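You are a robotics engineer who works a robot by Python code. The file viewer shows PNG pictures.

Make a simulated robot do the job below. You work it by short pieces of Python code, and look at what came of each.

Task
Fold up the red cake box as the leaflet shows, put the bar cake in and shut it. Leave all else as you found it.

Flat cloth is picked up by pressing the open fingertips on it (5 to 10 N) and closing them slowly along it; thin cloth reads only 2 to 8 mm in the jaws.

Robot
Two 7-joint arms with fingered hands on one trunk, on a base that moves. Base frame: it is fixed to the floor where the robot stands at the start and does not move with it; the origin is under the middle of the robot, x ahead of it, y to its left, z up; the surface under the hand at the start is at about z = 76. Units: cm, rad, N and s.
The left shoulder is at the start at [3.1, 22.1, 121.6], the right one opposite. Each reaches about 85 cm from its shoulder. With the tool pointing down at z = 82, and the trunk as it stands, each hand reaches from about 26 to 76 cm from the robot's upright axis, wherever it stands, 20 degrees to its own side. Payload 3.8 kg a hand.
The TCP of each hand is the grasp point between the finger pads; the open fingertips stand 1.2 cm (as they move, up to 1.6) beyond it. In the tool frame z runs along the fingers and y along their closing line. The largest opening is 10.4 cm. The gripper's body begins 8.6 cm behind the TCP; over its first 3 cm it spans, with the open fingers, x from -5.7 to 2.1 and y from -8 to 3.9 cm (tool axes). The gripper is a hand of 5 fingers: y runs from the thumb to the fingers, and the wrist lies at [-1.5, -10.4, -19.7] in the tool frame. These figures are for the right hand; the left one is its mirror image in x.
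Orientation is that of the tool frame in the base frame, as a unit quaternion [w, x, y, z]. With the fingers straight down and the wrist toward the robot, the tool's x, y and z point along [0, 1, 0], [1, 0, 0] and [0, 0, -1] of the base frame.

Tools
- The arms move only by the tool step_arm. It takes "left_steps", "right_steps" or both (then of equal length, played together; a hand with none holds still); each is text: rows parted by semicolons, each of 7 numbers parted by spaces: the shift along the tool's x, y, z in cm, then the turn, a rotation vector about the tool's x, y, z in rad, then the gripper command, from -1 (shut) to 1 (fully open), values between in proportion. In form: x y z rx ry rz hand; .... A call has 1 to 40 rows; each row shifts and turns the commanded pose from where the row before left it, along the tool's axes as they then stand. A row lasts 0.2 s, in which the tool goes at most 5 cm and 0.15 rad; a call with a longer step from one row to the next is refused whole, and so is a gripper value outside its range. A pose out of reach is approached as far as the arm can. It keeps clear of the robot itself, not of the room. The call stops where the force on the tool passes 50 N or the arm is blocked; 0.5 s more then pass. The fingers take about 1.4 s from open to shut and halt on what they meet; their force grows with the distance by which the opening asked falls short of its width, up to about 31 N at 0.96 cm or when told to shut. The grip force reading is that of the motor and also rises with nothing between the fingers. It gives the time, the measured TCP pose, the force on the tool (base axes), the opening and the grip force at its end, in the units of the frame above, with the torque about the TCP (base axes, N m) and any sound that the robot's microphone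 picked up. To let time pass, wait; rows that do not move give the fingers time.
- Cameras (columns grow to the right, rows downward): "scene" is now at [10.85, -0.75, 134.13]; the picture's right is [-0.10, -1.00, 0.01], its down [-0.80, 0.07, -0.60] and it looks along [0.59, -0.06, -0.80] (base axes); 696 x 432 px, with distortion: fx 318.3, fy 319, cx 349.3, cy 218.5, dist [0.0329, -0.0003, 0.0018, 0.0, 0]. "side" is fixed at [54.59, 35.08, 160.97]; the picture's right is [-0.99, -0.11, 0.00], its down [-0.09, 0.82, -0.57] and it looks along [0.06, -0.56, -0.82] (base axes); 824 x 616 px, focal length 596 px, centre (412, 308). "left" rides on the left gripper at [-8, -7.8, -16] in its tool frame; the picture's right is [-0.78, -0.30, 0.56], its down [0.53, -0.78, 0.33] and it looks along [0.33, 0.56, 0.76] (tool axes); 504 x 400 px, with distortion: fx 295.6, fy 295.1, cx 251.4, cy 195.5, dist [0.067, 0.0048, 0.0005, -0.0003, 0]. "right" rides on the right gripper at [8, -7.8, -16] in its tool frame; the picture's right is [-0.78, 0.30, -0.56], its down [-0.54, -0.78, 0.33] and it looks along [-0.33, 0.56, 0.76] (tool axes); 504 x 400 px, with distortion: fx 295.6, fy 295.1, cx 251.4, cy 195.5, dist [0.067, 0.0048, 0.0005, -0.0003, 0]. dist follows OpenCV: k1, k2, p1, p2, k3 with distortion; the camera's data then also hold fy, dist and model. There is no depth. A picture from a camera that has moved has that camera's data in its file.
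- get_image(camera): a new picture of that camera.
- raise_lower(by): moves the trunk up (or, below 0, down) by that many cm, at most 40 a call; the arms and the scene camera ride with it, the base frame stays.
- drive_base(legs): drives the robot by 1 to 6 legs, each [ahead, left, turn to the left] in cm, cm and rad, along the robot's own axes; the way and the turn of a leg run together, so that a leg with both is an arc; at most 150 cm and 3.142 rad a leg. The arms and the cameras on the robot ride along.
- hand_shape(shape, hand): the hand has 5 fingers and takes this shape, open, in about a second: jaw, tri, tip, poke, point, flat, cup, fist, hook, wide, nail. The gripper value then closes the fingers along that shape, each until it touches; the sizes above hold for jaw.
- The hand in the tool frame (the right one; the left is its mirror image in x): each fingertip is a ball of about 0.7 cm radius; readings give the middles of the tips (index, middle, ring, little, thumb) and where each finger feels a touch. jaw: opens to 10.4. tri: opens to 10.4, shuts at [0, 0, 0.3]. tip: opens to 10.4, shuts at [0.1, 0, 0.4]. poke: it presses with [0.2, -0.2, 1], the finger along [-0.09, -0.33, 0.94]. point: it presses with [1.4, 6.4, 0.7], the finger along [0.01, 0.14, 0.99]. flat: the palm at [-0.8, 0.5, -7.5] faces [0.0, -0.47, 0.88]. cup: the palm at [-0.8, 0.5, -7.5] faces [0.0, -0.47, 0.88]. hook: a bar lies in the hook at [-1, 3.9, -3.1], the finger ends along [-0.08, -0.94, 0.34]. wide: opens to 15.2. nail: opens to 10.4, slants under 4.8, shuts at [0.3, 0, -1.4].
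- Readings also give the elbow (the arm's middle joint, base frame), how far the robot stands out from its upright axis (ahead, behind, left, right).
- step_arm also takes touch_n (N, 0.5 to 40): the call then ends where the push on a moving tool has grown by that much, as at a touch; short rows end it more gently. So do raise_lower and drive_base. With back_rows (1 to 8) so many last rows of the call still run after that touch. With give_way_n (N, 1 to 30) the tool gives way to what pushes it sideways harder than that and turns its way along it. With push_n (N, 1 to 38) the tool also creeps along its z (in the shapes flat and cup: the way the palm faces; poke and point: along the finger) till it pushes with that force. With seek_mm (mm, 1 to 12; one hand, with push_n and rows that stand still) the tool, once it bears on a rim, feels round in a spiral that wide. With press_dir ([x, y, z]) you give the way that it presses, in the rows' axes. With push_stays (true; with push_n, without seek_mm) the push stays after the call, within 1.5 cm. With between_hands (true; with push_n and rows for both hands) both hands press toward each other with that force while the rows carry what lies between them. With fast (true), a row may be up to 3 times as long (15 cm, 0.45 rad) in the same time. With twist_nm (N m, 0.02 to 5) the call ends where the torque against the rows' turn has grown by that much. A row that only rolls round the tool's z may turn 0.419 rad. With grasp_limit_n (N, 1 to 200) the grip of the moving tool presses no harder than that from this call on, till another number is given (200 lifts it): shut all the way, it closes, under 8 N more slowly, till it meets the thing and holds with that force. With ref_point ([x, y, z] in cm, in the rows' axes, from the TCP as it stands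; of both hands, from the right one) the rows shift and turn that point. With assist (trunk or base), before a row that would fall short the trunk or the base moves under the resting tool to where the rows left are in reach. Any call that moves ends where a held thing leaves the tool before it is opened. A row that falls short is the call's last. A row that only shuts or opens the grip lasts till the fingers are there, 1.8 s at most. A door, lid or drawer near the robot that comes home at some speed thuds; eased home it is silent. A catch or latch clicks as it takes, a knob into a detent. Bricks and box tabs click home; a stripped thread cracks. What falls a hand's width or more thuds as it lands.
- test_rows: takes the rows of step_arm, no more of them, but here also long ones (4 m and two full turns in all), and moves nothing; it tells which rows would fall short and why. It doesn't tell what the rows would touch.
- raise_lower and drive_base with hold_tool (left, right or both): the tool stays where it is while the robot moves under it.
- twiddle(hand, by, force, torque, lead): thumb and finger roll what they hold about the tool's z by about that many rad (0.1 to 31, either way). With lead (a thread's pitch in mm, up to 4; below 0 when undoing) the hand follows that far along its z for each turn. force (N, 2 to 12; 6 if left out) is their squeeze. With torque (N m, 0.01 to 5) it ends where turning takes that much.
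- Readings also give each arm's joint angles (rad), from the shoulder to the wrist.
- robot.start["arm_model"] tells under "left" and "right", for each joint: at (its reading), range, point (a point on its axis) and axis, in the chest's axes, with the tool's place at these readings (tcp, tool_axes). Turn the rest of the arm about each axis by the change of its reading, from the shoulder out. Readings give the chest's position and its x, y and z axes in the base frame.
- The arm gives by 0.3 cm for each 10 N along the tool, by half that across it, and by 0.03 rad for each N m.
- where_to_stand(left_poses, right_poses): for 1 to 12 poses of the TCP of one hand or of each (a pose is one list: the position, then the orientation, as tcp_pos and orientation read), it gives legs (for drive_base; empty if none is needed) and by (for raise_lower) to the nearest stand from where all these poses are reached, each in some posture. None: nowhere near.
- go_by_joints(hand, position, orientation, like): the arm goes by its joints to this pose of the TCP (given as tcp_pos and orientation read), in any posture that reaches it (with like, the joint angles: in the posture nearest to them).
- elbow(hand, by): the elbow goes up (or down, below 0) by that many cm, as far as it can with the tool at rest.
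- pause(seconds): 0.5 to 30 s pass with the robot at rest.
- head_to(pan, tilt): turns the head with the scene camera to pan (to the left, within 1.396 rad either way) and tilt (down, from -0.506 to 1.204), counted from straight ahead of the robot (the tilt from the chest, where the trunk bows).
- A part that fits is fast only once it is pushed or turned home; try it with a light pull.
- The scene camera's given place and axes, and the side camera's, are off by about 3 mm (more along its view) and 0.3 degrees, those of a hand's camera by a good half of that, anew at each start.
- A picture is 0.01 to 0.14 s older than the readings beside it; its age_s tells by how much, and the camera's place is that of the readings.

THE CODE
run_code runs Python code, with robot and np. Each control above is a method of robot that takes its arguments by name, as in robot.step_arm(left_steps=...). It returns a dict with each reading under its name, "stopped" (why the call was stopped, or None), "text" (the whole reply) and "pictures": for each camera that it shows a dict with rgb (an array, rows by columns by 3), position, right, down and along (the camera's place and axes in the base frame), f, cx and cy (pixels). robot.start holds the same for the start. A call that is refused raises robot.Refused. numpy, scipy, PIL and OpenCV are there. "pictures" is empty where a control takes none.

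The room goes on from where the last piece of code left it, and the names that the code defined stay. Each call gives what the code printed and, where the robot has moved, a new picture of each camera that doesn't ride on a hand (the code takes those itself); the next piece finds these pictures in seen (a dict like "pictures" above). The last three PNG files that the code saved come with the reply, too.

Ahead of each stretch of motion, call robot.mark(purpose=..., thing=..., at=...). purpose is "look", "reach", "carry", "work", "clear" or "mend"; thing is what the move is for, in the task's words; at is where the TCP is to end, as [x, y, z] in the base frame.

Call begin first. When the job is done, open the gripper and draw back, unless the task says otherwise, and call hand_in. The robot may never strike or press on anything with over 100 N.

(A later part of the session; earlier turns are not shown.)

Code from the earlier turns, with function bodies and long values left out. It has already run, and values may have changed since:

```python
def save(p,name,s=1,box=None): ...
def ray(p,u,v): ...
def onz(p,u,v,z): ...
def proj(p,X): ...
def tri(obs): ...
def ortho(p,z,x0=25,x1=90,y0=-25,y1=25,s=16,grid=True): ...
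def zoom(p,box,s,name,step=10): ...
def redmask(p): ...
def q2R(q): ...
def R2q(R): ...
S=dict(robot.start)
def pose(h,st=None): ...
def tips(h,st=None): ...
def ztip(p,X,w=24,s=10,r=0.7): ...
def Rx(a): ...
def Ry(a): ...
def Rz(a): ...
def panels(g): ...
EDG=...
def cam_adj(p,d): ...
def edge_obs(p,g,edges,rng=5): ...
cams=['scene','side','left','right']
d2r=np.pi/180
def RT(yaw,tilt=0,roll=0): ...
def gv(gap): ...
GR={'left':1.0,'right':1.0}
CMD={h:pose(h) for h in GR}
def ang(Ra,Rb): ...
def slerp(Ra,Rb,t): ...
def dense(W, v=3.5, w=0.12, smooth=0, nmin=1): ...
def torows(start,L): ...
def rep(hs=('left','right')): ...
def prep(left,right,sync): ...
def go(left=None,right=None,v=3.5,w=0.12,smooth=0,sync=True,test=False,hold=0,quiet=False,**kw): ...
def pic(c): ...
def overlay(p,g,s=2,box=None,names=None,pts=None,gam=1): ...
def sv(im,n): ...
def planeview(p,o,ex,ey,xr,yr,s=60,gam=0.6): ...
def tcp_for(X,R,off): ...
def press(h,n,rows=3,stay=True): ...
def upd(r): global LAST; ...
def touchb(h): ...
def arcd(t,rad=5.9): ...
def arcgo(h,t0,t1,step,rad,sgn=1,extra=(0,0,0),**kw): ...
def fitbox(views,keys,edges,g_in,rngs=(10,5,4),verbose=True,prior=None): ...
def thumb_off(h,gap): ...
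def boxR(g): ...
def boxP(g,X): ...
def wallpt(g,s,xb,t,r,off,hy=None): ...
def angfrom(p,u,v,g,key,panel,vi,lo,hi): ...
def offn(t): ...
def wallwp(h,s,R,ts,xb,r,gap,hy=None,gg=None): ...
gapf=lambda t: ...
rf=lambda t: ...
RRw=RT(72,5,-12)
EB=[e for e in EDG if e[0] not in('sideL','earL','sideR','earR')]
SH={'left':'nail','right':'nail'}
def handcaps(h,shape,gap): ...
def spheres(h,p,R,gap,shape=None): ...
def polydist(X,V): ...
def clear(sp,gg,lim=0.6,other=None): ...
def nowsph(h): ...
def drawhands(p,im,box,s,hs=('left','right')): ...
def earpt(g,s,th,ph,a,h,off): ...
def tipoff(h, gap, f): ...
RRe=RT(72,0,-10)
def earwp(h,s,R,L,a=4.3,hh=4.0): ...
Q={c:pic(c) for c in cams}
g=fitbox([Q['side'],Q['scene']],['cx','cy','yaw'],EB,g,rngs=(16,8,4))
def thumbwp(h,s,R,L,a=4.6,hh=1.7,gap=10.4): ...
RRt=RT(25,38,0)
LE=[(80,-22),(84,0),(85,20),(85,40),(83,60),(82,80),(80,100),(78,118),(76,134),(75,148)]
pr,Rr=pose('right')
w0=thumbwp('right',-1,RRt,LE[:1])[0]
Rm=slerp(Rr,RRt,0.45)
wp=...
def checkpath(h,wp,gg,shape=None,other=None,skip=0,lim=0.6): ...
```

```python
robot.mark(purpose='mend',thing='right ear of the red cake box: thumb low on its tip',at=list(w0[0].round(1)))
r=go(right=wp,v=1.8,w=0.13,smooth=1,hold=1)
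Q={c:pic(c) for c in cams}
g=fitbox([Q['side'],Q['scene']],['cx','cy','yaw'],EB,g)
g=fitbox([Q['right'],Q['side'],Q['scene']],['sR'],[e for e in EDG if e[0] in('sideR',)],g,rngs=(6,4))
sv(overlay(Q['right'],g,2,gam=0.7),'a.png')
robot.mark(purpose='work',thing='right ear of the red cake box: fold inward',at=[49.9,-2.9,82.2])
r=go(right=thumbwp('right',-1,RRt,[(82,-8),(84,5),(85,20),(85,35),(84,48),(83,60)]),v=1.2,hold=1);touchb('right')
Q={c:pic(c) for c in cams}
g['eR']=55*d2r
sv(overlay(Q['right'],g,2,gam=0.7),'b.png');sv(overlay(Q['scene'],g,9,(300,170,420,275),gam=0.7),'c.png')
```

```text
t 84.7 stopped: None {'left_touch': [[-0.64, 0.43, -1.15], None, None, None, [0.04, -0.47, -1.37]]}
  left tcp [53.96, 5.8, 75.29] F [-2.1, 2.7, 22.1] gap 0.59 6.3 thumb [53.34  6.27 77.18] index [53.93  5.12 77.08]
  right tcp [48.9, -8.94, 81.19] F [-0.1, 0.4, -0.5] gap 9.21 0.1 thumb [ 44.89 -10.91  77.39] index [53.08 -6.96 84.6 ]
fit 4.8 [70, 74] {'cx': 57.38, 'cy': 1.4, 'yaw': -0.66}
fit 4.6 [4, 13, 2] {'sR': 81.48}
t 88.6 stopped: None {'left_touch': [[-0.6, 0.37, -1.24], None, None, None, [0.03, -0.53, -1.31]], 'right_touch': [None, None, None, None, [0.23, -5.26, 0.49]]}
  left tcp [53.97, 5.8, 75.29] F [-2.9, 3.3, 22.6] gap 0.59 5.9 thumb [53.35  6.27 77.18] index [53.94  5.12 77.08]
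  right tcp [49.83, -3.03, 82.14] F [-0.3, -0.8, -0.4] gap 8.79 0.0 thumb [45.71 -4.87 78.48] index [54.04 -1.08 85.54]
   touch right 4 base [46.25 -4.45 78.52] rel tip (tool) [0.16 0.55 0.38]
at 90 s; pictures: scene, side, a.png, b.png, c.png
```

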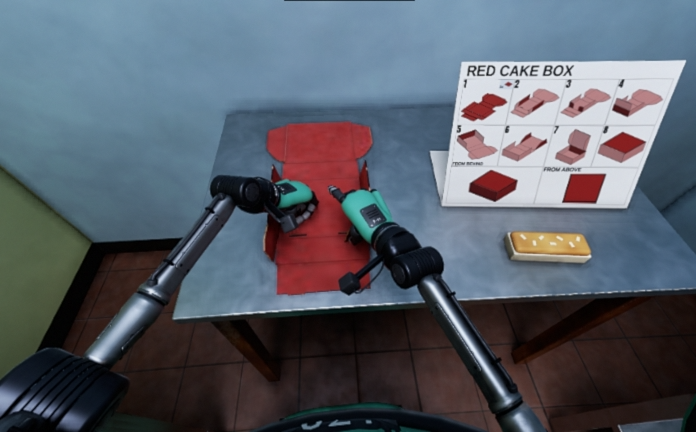

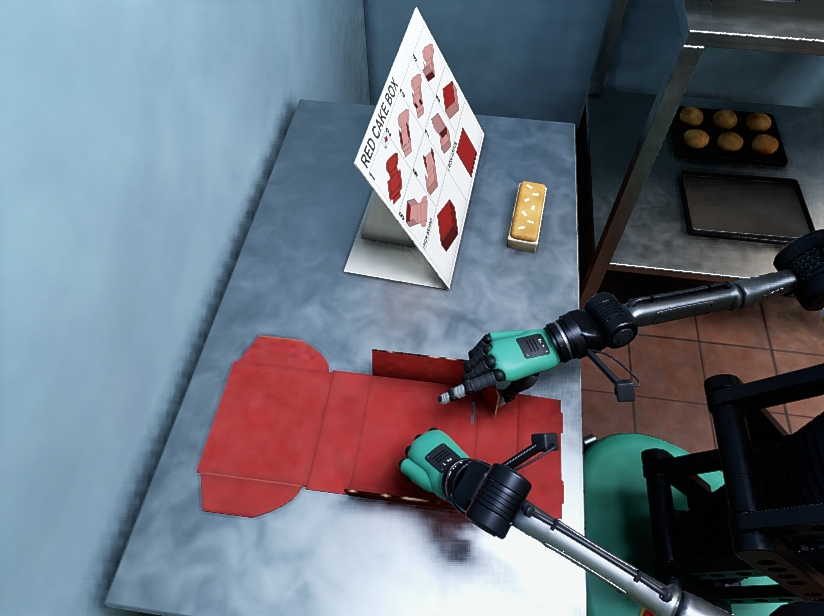

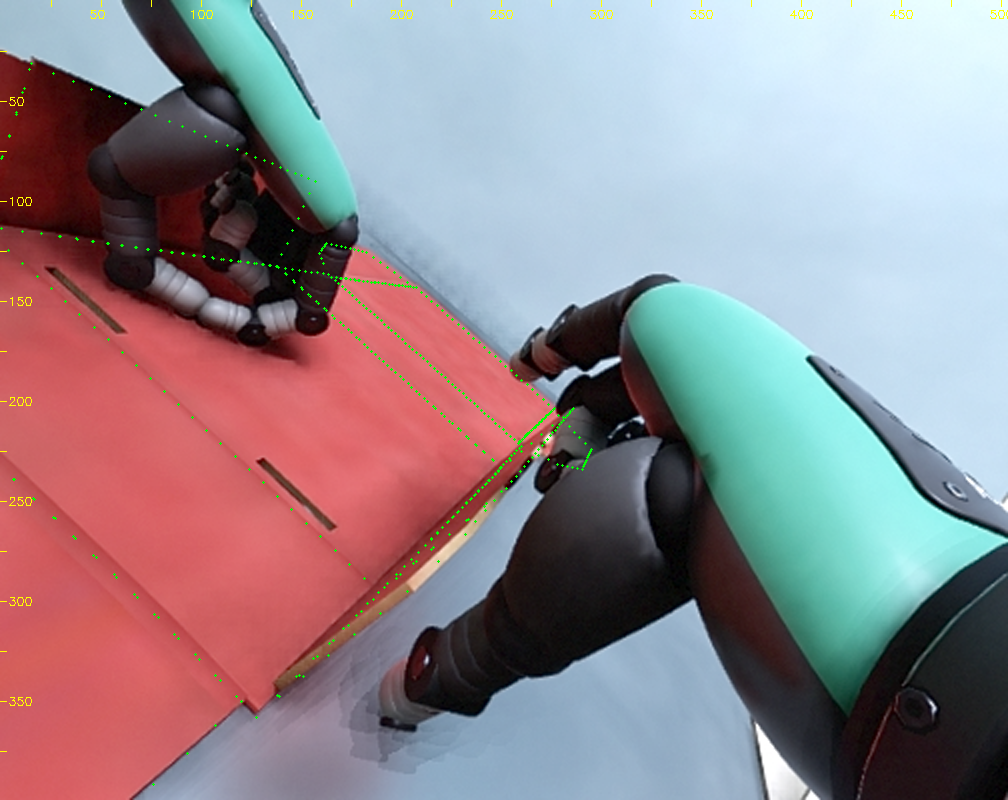

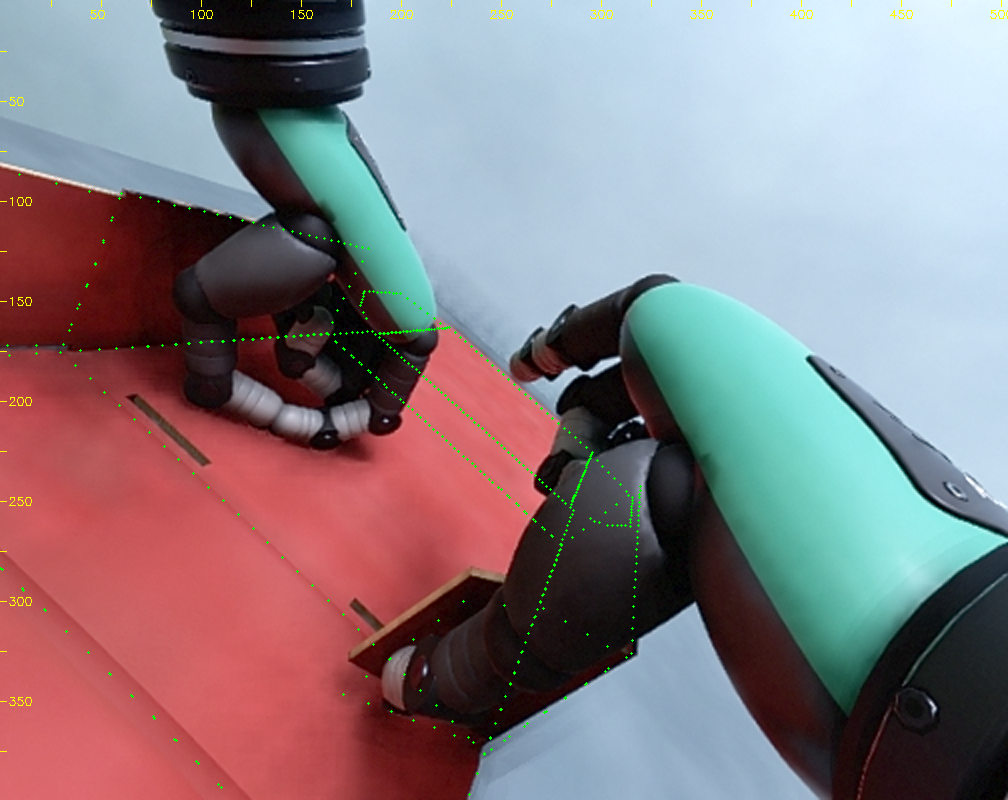

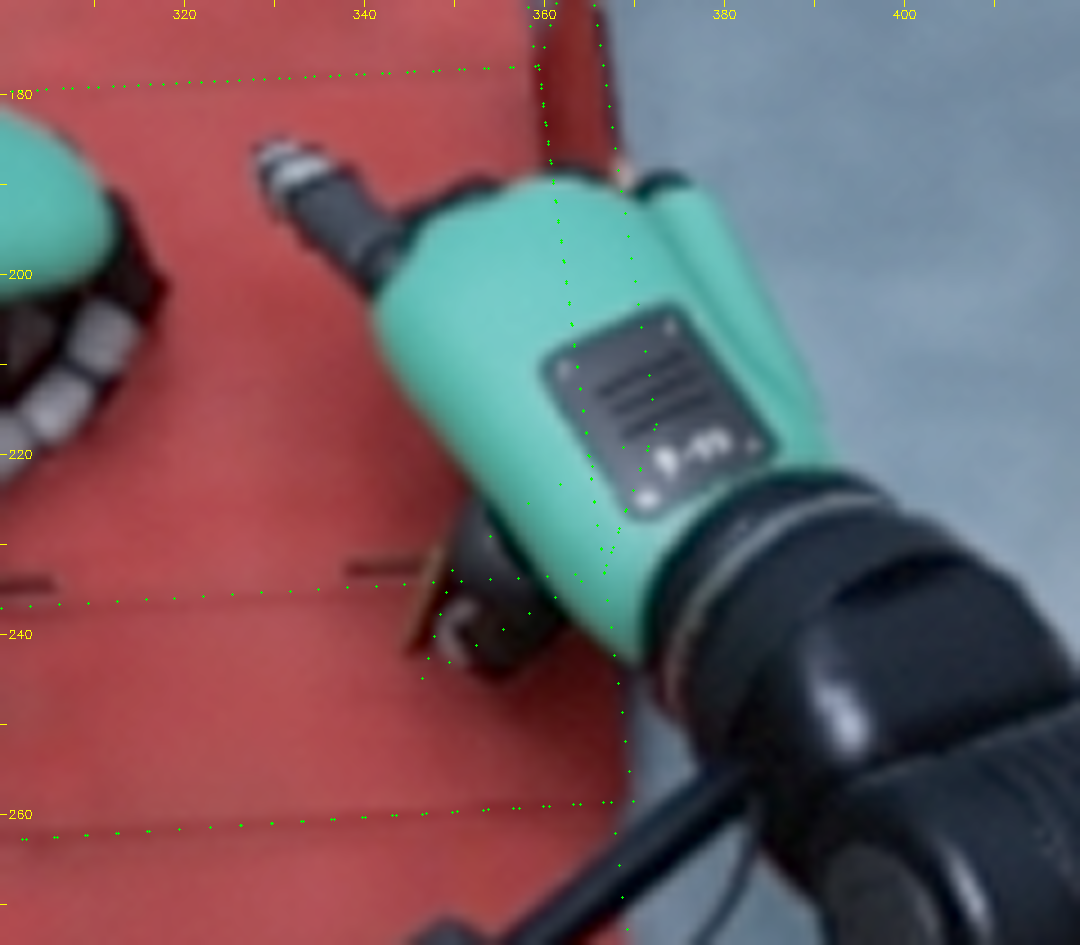

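```python
robot.mark(purpose='work',thing='right ear of the red cake box: overbend and hold the crease',at=[56.6,-4,82.5])
r=go(right=thumbwp('right',-1,RRt,[(82,75),(81,90),(80,105),(78,120),(77,132),(76,143),(75,152)]),v=1.3,hold=1);touchb('right')
upd(robot.pause(seconds=4));rep(('right',))
Q={c:pic(c) for c in cams}
g['eR']=150*d2r;g['sR']=76*d2r
sv(overlay(Q['right'],g,3,(130,180,400,400),gam=0.6),'b.png');sv(overlay(Q['side'],g,7,(350,320,530,430),gam=0.6),'c.png')
```

```text
t 92.5 stopped: None {'left_touch': [[-0.54, 0.41, -1.24], None, None, None, [-0.01, -0.58, -1.35]], 'right_touch': [None, None, None, None, [-0.59, -5.83, 0.6]]}
  left tcp [53.97, 5.8, 75.29] F [-2.4, 1.9, 21.8] gap 0.59 5.6 thumb [53.35  6.27 77.18] index [53.94  5.12 77.08]
  right tcp [56.72, -4.0, 82.43] F [-0.8, 0.9, 0.2] gap 8.67 0.0 thumb [52.84 -5.71 78.92] index [60.94 -2.03 85.81]
   touch right 4 base [53.13 -6.34 78.39] rel tip (tool) [-0.69 -0.33  0.42]
t 96.7 stopped: None {'left_touch': [[-0.61, 0.35, -1.25], None, None, None, [0.0, -0.6, -1.31]], 'right_touch': [None, None, None, None, [-0.6, -5.7, 0.64]]}
  right tcp [56.71, -4.01, 82.43] F [-1.1, 0.0, 0.8] gap 8.6 0.0 thumb [52.92 -5.64 78.91] index [60.93 -2.04 85.81]
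at 98 s; pictures: scene, side, b.png, c.png
```

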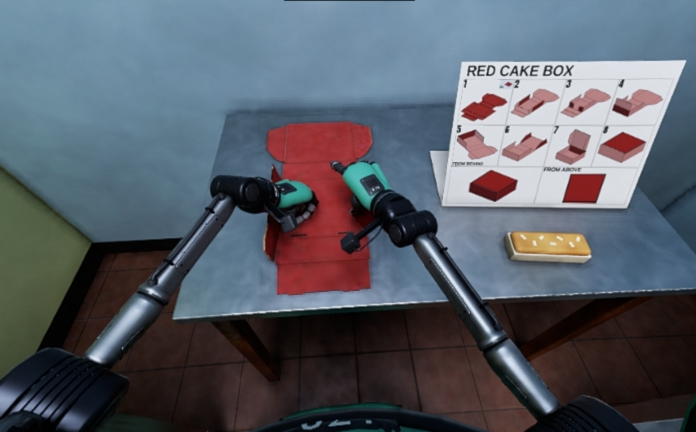

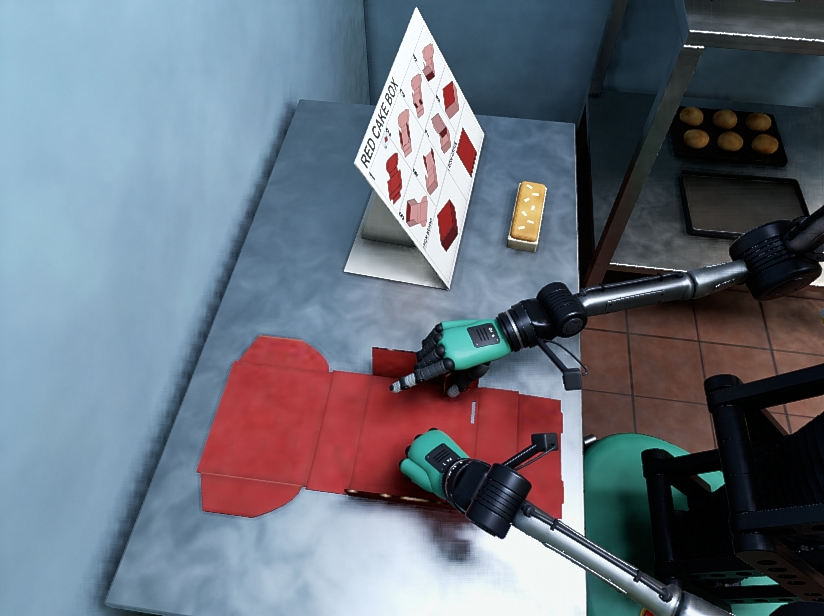

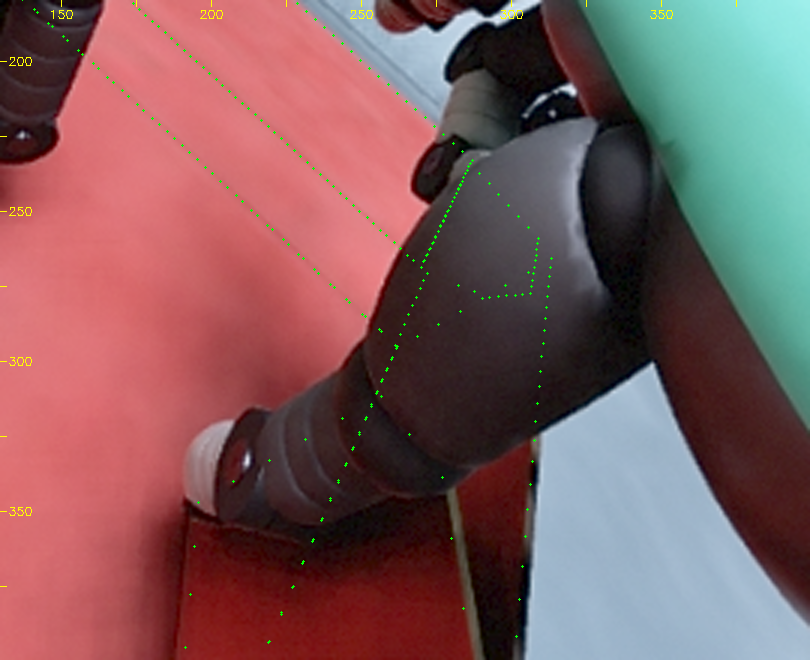

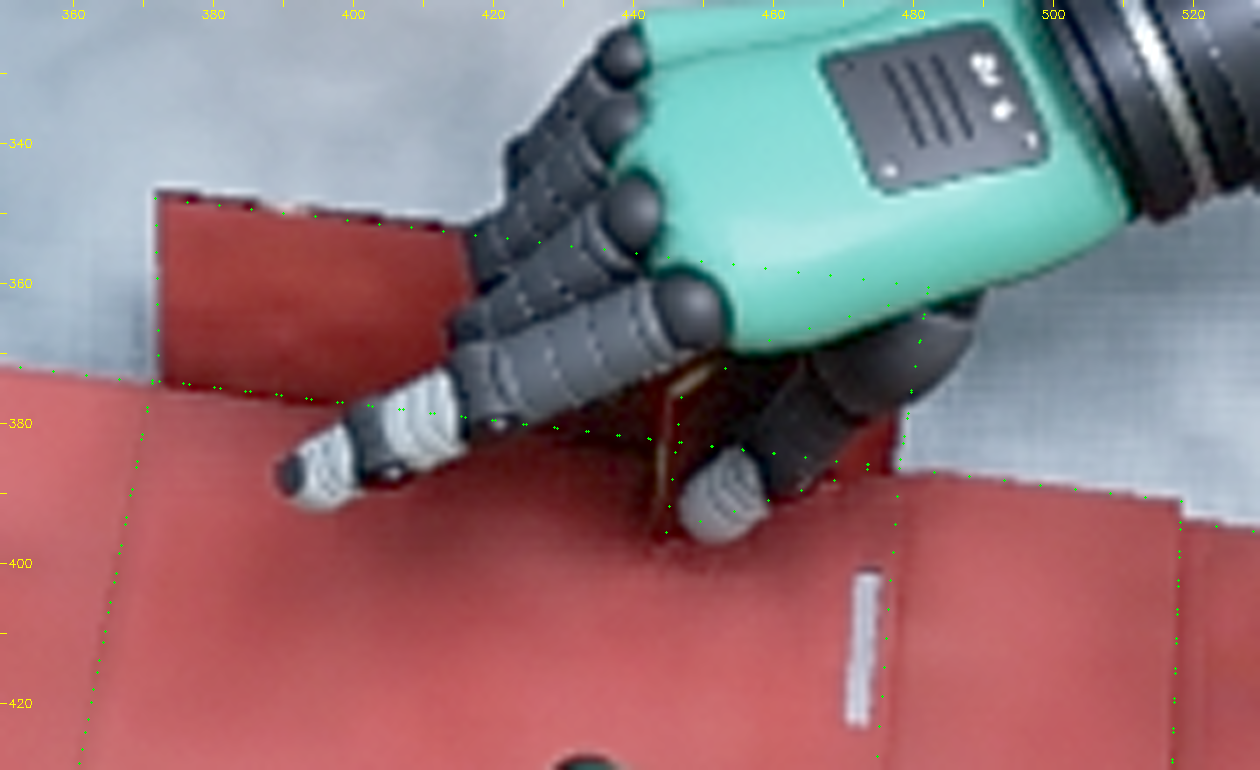

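```python
def cmdpose(h):
    p,R=pose(h);F=np.array(S[h+'_ft_force']);
    return (p-F*[0.02,0.02,0.045],R) if np.linalg.norm(F)>2.5 else (p,R)
def prep(left,right,sync):
    W={}
    for h,L in(('left',left),('right',right)):
        if L is None: continue
        st=cmdpose(h) if sync=='cmd' else pose(h) if sync is True else CMD[h]
        cur=(st[0],st[1],GR[h]);W[h]=[cur]
        for wp in L:
            wp=list(wp)+[None]*(3-len(wp))
            cur=(np.array(wp[0],float) if wp[0] is not None else cur[0],wp[1] if wp[1] is not None else cur[1],wp[2] if wp[2] is not None else cur[2]);W[h].append(cur)
    return W
def check2(left,right,gg,lim=0.5,skip=0,hh=2.0):
    Dn=dense(prep(left,right,True),1.5)
    n=len(next(iter(Dn.values())))
    for i in range(skip,n):
        sp={h:(spheres(h,Dn[h][i][0],Dn[h][i][1],(Dn[h][i][2]+1)*5.2) if h in Dn else nowsph(h)) for h in('left','right')}
        for h in Dn:
            c=clear(sp[h],gg,lim,sp['left' if h=='right' else 'right']);c={k:v for k,v in c.items() if not k.startswith('HH') or v<hh}
            if c: print('  row',i,h,Dn[h][i][0].round(1),c)
robot.mark(purpose='clear',thing='right ear of the red cake box',at=[51.5,-1,84])
wp=thumbwp('right',-1,RRt,[(78,135),(80,118),(81,102)])+thumbwp('right',-1,RRt,[(81,86)],a=5.2,hh=2.6)
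wp+=[(wp[-1][0]+[-0.8,-0.8,5.2],)]
gg=dict(g);gg['eR']=88*d2r;gg['sR']=81*d2r
check2(None,wp,gg,skip=3)
RLt=RT(-25,38,0);RRh=RT(45,0,0)
w0=thumbwp('left',1,RLt,[(80,-27)])[0]
Ph=boxP(g,[3.2,-2.5,77.3])
pl,Rl=pose('left')
L=[(pl+[0,0.5,5],Rl,gv(2)),(pl+[-1,3,10],slerp(Rl,RLt,.4),gv(7)),(w0[0]+[0,0.5,4.5],RLt,1.0),w0]
Rr_=[(wp[-1][0]+[2,-0.5,0.3],slerp(RRt,RRh,.3),gv(6)),(Ph+[-1.5,-0.8,7],slerp(RRt,RRh,.7),gv(1.5)),(Ph+[0,0,3],RRh,gv(0.1)),(Ph,)]
r=go(right=wp,v=1.7,smooth=1)
Q={c:pic(c) for c in cams}
g['eR']=88*d2r;g['sR']=81*d2r
check2(L,Rr_,g,skip=1)
sv(overlay(Q['right'],g,3,(130,180,400,400),gam=0.6),'b.png');sv(overlay(Q['side'],g,7,(350,320,530,430),gam=0.6),'c.png')
```

```text
row 3 right [53.  -1.9 82.5] {'thumb-earR': -0.85}
  row 4 right [52.4 -1.8 82.9] {'thumb-earR': -0.51}
  row 5 right [51.7 -1.6 83.4] {'thumb-earR': 0.15}
  row 6 right [51.5 -1.8 84.7] {'thumb-earR': 0.35}
t 101.0 stopped: None {'left_touch': [[-0.64, 0.41, -1.19], None, None, None, [-0.01, -0.52, -1.29]]}
  left tcp [53.97, 5.79, 75.3] F [-1.6, 1.6, 21.6] gap 0.59 5.9 thumb [53.34  6.26 77.19] index [53.94  5.11 77.09]
  right tcp [50.67, -2.37, 88.73] F [0.2, -0.4, 0.2] gap 9.73 0.1 thumb [46.56 -4.26 84.97] index [54.88 -0.43 92.13]
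  row 17 right [60.6 -1.1 77.3] {'thumb-base': -0.11, 'index-base': -0.15}
at 103 s; pictures: scene, side, b.png, c.png
```

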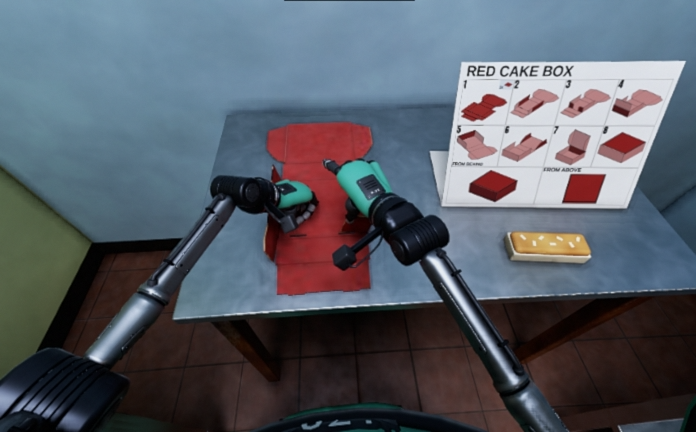

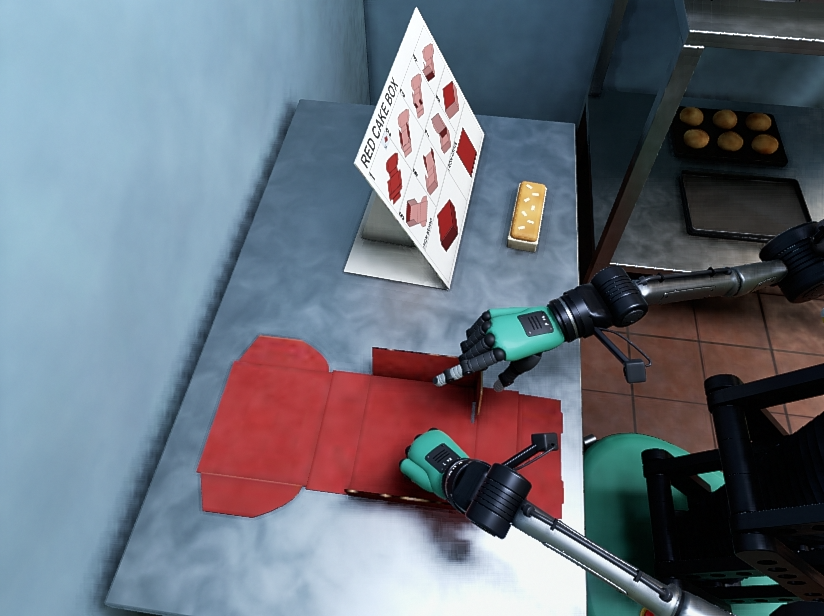

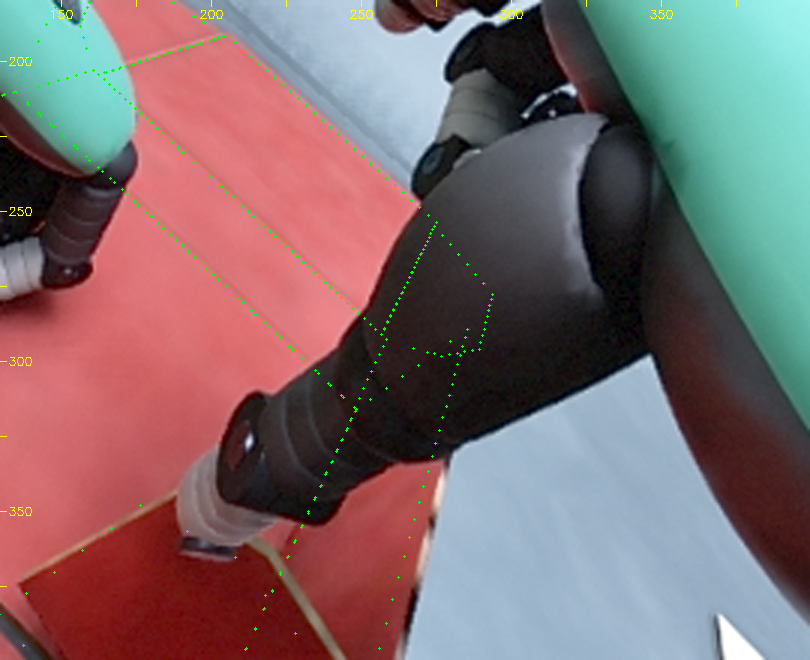

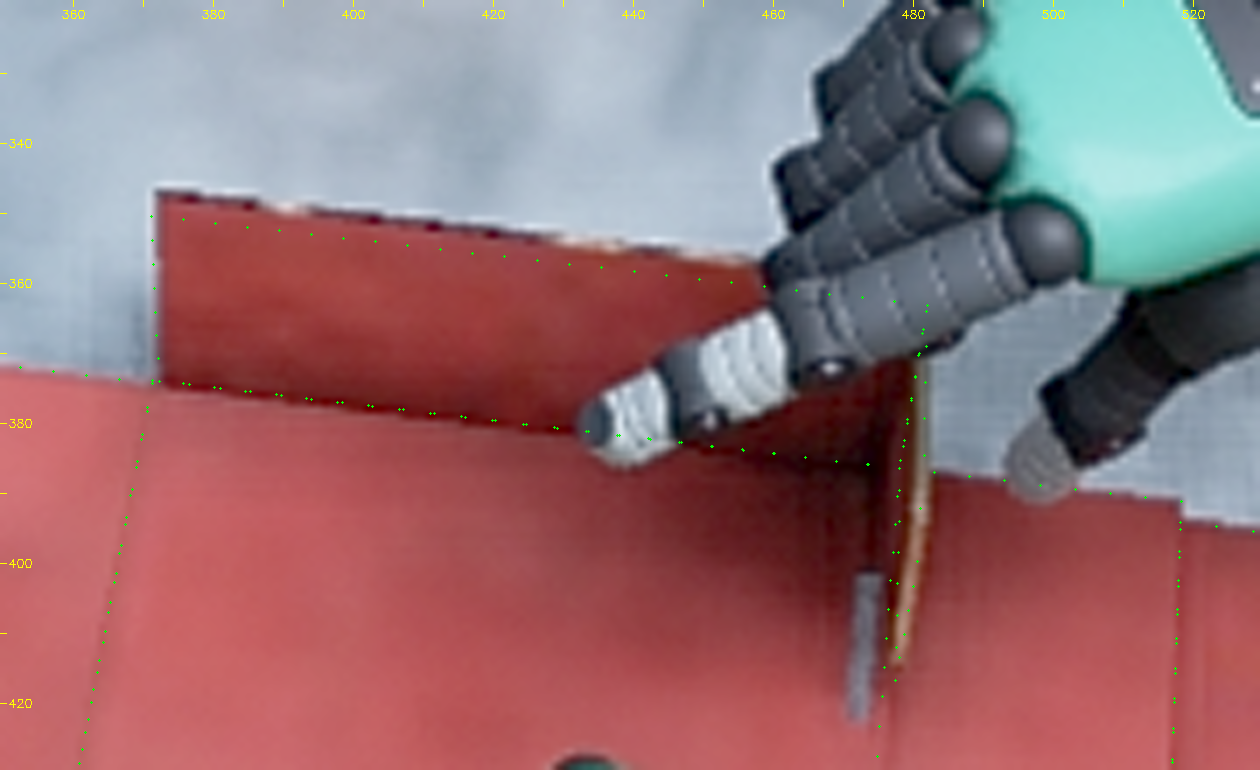

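```python
g['eR']=91*d2r;g['sR']=76*d2r
Rr_[-1]=(Ph+[0,0,0.25],)
robot.mark(purpose='reach',thing='left ear of the red cake box (right hand holds the floor panel)',at=list(w0[0].round(1)))
r=go(left=L,right=Rr_,v=[2.5,2.5,2.2,1.3],smooth=1,sync='cmd',hold=1)
robot.mark(purpose='work',thing='hold down the floor panel of the red cake box',at=list(Ph.round(1)))
r=press('right',15,rows=5);touchb('right')
Q={c:pic(c) for c in cams}
g=fitbox([Q['side'],Q['scene']],['cx','cy','yaw'],EB,g)
sv(overlay(Q['left'],g,2,gam=0.6),'b.png');sv(overlay(Q['scene'],g,6,(230,150,410,305),gam=0.7),'c.png')
```

```text
t 107.5 stopped: None {}
  left tcp [49.19, 12.48, 80.99] F [0.2, 0.3, -0.4] gap 9.44 0.1 thumb [45.05 14.29 77.33] index [53.29 10.46 83.93]
  right tcp [60.74, -0.99, 77.36] F [0.1, -0.8, -0.1] gap 0.02 31.2 thumb [61.72 -1.08 77.48] index [59.73 -1.35 77.54]
t 109.3 stopped: None {'right_touch': [None, None, None, None, [-0.4, 0.81, 0.28]]}
  left tcp [49.0, 12.33, 81.18] F [0.0, -0.4, -0.2] gap 9.44 0.1 thumb [44.87 14.14 77.51] index [53.09 10.31 84.13]
  right tcp [60.81, -1.11, 76.97] F [-4.5, -3.5, 14.1] gap 0.02 31.0 thumb [62.03 -0.9  77.42] index [59.09 -1.97 77.52]
   touch right 4 base [61.67 -0.82 76.7 ] rel tip (tool) [ 0.31 -0.21  0.71]
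fit 5.7 [72, 63] {'cx': 57.41, 'cy': 1.44, 'yaw': -0.7}
at 111 s; pictures: scene, side, b.png, c.png
```

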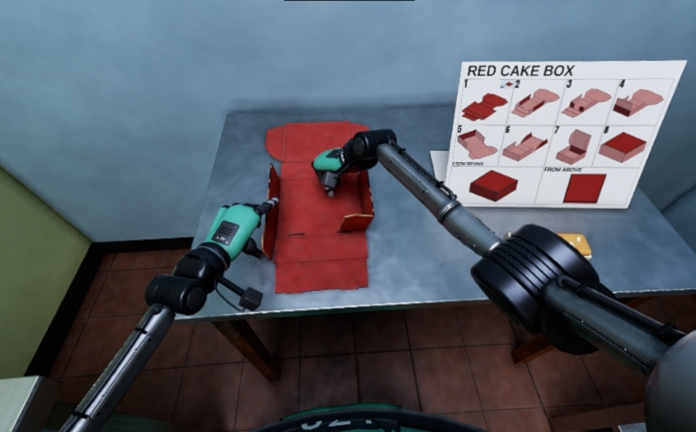

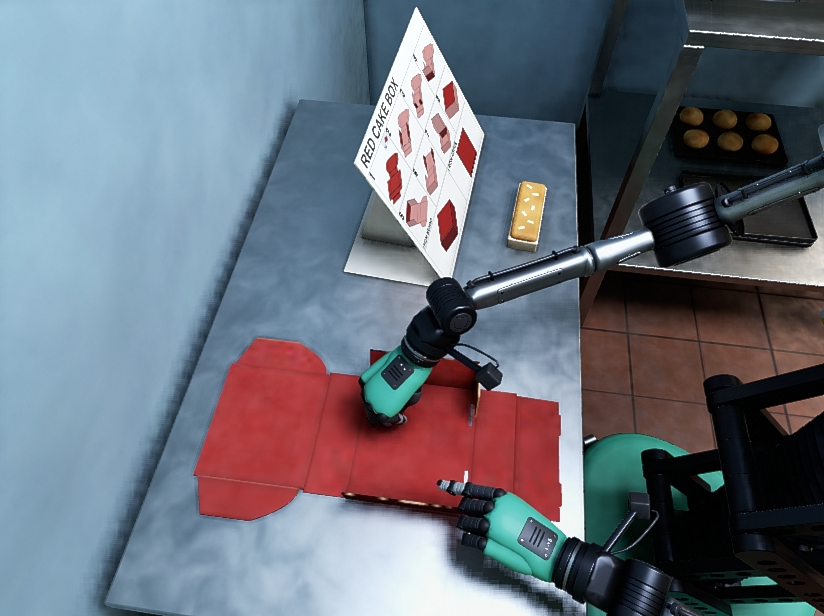

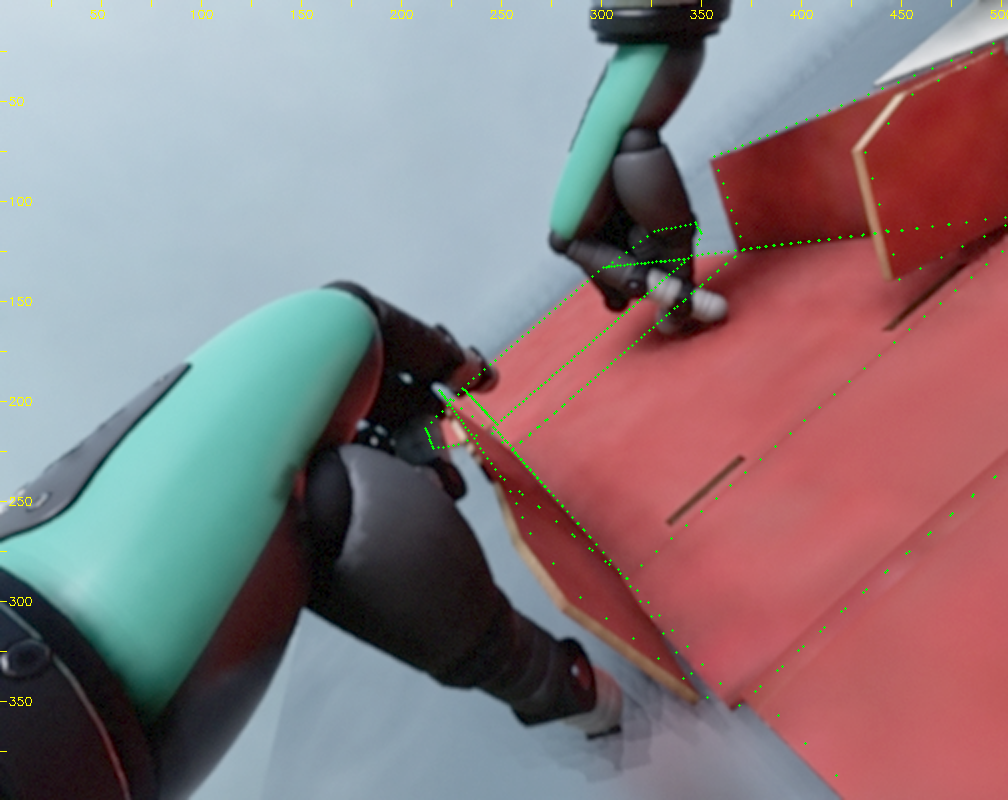

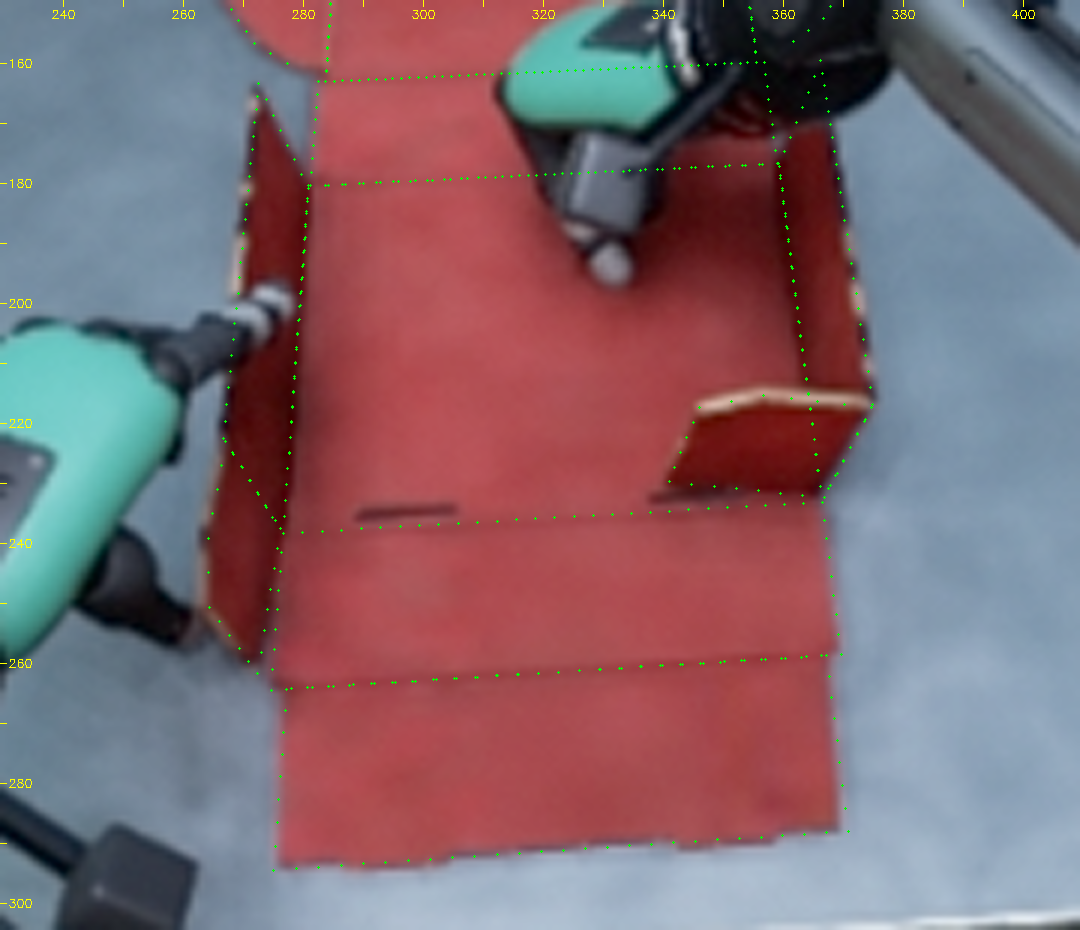

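```python
g['sL']=79*d2r
LE=[(81,-10),(83,5),(84,20),(84,35),(83,48),(82,62),(81,76),(80,90),(79,105),(78,120),(77,132),(76,142),(75,150)]
wp=[]
for th,ph in LE:
    R=RT(np.interp(ph,[60,150],[-25,-12]),38,0)
    wp+=thumbwp('left',1,R,[(th,ph)],gap=9.8)
wp=[(p,R,1.0) for p,R,_ in wp]
for (th,ph),w_ in zip(LE,wp):
    gg=dict(g);gg['sL']=th*d2r;gg['eL']=max(ph,0)*d2r
    print(th,ph,w_[0].round(1),clear(spheres('left',w_[0],w_[1],9.8,'tip'),gg,other=nowsph('right')))
robot.mark(purpose='work',thing='left ear of the red cake box: fold inward, overbend and hold the crease',at=list(wp[-1][0].round(1)))
r=go(left=wp,v=1.3,hold=1);touchb('left')
Q={c:pic(c) for c in cams}
g['eL']=148*d2r;g['sL']=75*d2r
sv(overlay(Q['left'],g,2,gam=0.6),'b.png');sv(overlay(Q['side'],g,5,(330,350,570,560),gam=0.6),'c.png')
```

```text
81 -10 [48.6 11.4 81.3] {'HH index-cam': 9.8}
83 5 [48.3 10.1 81.5] {'thumb-earL': -0.02, 'HH index-cam': 8.6}
84 20 [48.3  8.9 81.6] {'thumb-earL': -0.02, 'HH index-cam': 7.4}
84 35 [48.6  7.7 81.8] {'thumb-earL': -0.02, 'HH index-cam': 6.4}
83 48 [49.2  6.9 81.9] {'thumb-earL': -0.02, 'HH index-cam': 5.6}
82 62 [50.   6.1 82.1] {'thumb-earL': -0.02, 'HH index-cam': 4.9}
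81 76 [51.   5.7 82.2] {'thumb-earL': -0.03, 'HH index-cam': 4.4}
80 90 [52.1  5.5 82.3] {'thumb-earL': -0.03, 'HH index-palm': 3.7}
79 105 [53.4  5.6 82.4] {'thumb-earL': -0.03, 'HH index-palm': 2.9}
78 120 [54.7  6.1 82.4] {'thumb-earL': -0.04, 'HH index-palm': 2.4}
77 132 [55.6  6.6 82.4] {'thumb-earL': -0.04, 'HH index-palm': 2.6}
76 142 [56.3  7.2 82.4] {'thumb-earL': -0.05, 'HH index-index': 3.0}
75 150 [56.7  7.8 82.3] {'thumb-earL': -0.05, 'HH index-index': 3.6}
t 115.3 stopped: None {'left_touch': [None, None, None, None, [0.67, -5.73, 0.71]], 'right_touch': [[0.57, -0.7, 0.26], None, None, None, [-0.42, 0.47, 0.23]]}
  left tcp [56.9, 7.66, 82.09] F [-0.5, -1.3, -0.2] gap 8.95 0.1 thumb [52.7   8.55 78.59] index [61.44  6.56 85.34]
  right tcp [61.0, -0.57, 77.09] F [2.6, 4.0, 15.8] gap 0.02 30.4 thumb [62.08 -0.44 77.39] index [60.03 -1.01 77.18]
   touch left 4 base [53.04  9.17 78.01] rel tip (tool) [ 0.67 -0.19  0.58]
at 117 s; pictures: scene, side, b.png, c.png
```

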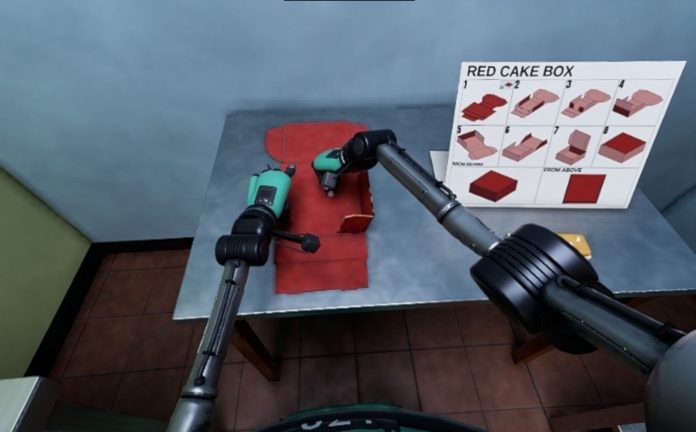

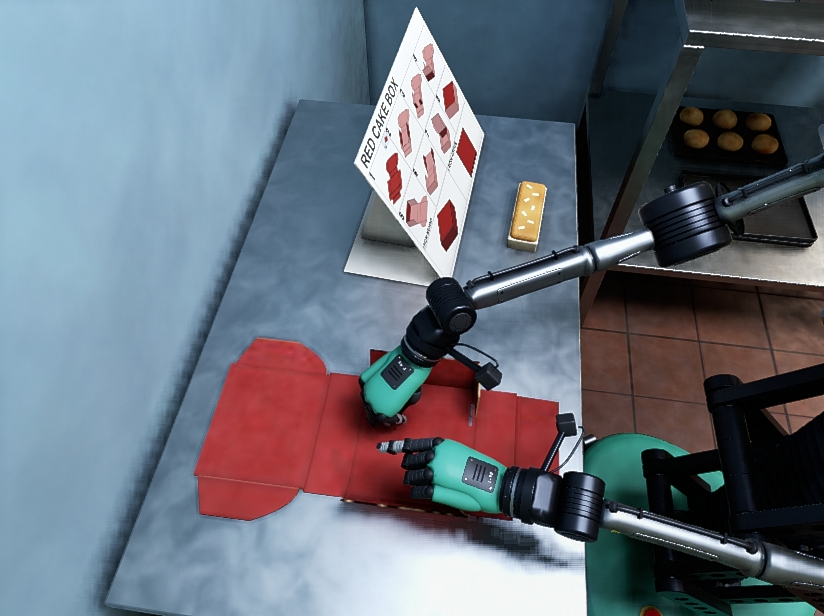

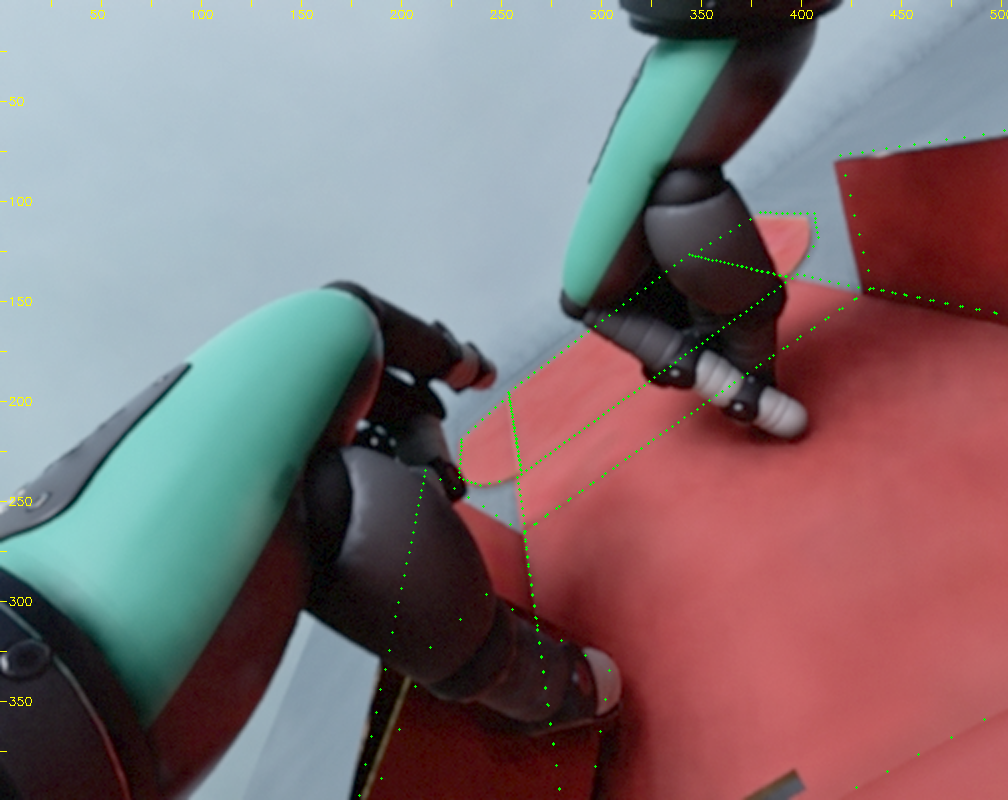

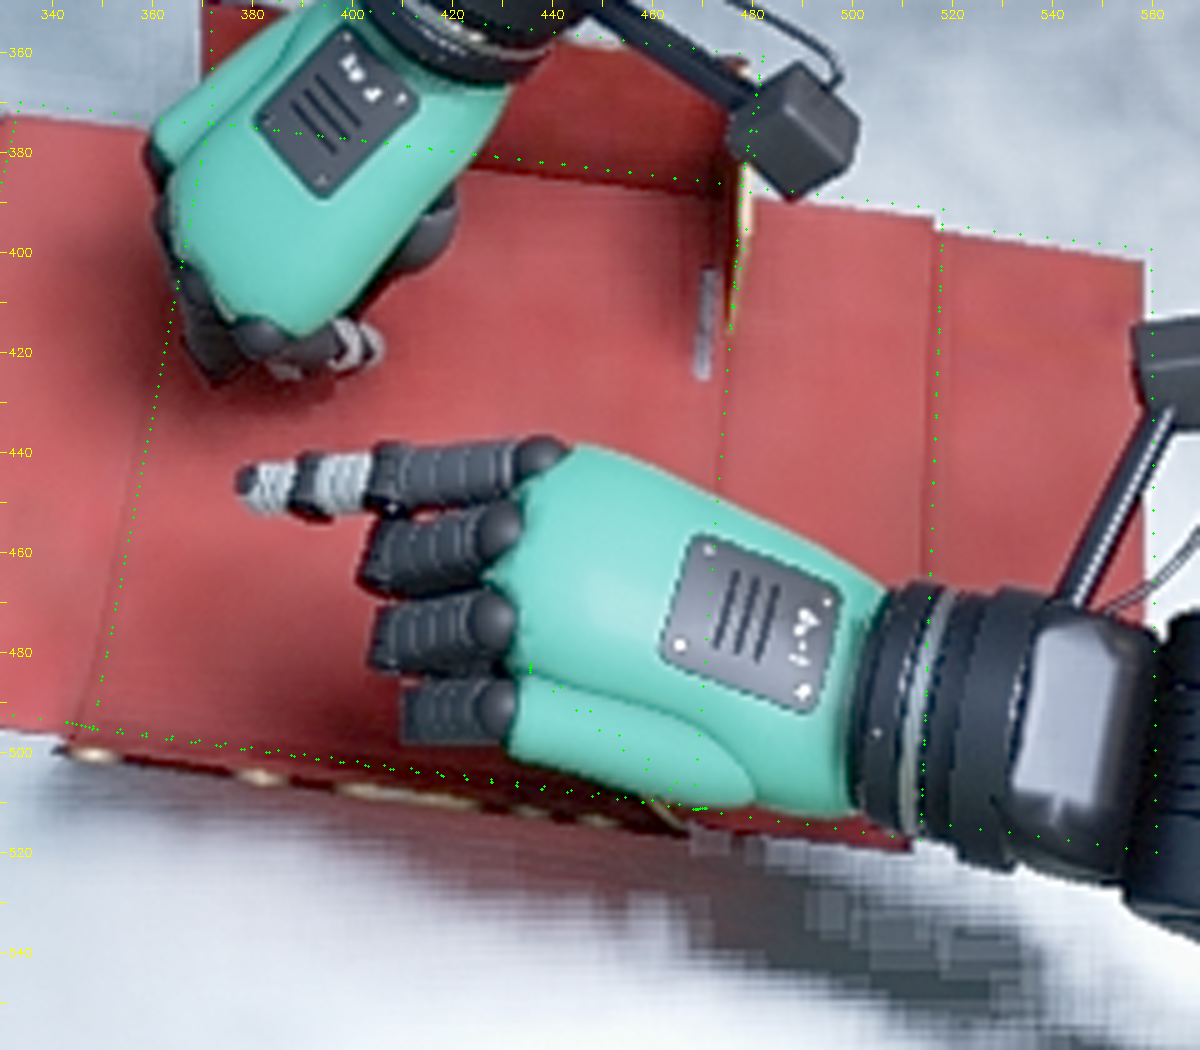

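```python
upd(robot.pause(seconds=2.5))
g=fitbox([Q['side'],Q['scene']],['cx','cy','yaw'],EB,g)
robot.mark(purpose='clear',thing='left ear of the red cake box',at=[49.5,7,84.5])
wp=[]
for th,ph,a,hh in [(75,130,4.6,1.7),(77,113,4.6,1.7),(78,97,4.7,1.9),(79,82,5.0,2.4),(79,62,5.2,3.6)]:
    R=RT(np.interp(ph,[60,150],[-25,-12]),38,0)
    wp+=thumbwp('left',1,R,[(th,ph)],a=a,hh=hh,gap=9.8)
wp=[(p,R,1.0) for p,R,_ in wp]
r=go(left=wp,v=1.7,smooth=1,hold=1);touchb('left')
Q={c:pic(c) for c in cams}
g['eL']=85*d2r;g['sL']=73*d2r
sv(overlay(Q['left'],g,2,gam=0.6),'a.png');sv(overlay(Q['side'],g,5,(330,330,570,560),gam=0.6),'b.png');sv(overlay(Q['scene'],g,6,(230,150,410,305),gam=0.7),'c.png')
```

```text
fit 3.1 [64, 58] {'cx': 57.69, 'cy': 1.81, 'yaw': -0.56}
t 123.5 stopped: None {'right_touch': [[0.57, -0.7, 0.26], None, None, None, [-0.39, 0.5, 0.31]]}
  left tcp [50.08, 6.53, 84.23] F [0.5, 0.0, -0.8] gap 9.62 0.1 thumb [45.97  8.38 80.45] index [54.3   4.42 87.52]
  right tcp [60.99, -0.58, 77.09] F [1.5, 3.5, 15.8] gap 0.02 31.4 thumb [62.07 -0.45 77.39] index [60.02 -1.02 77.18]
at 125 s; pictures: scene, side, a.png, b.png, c.png
```

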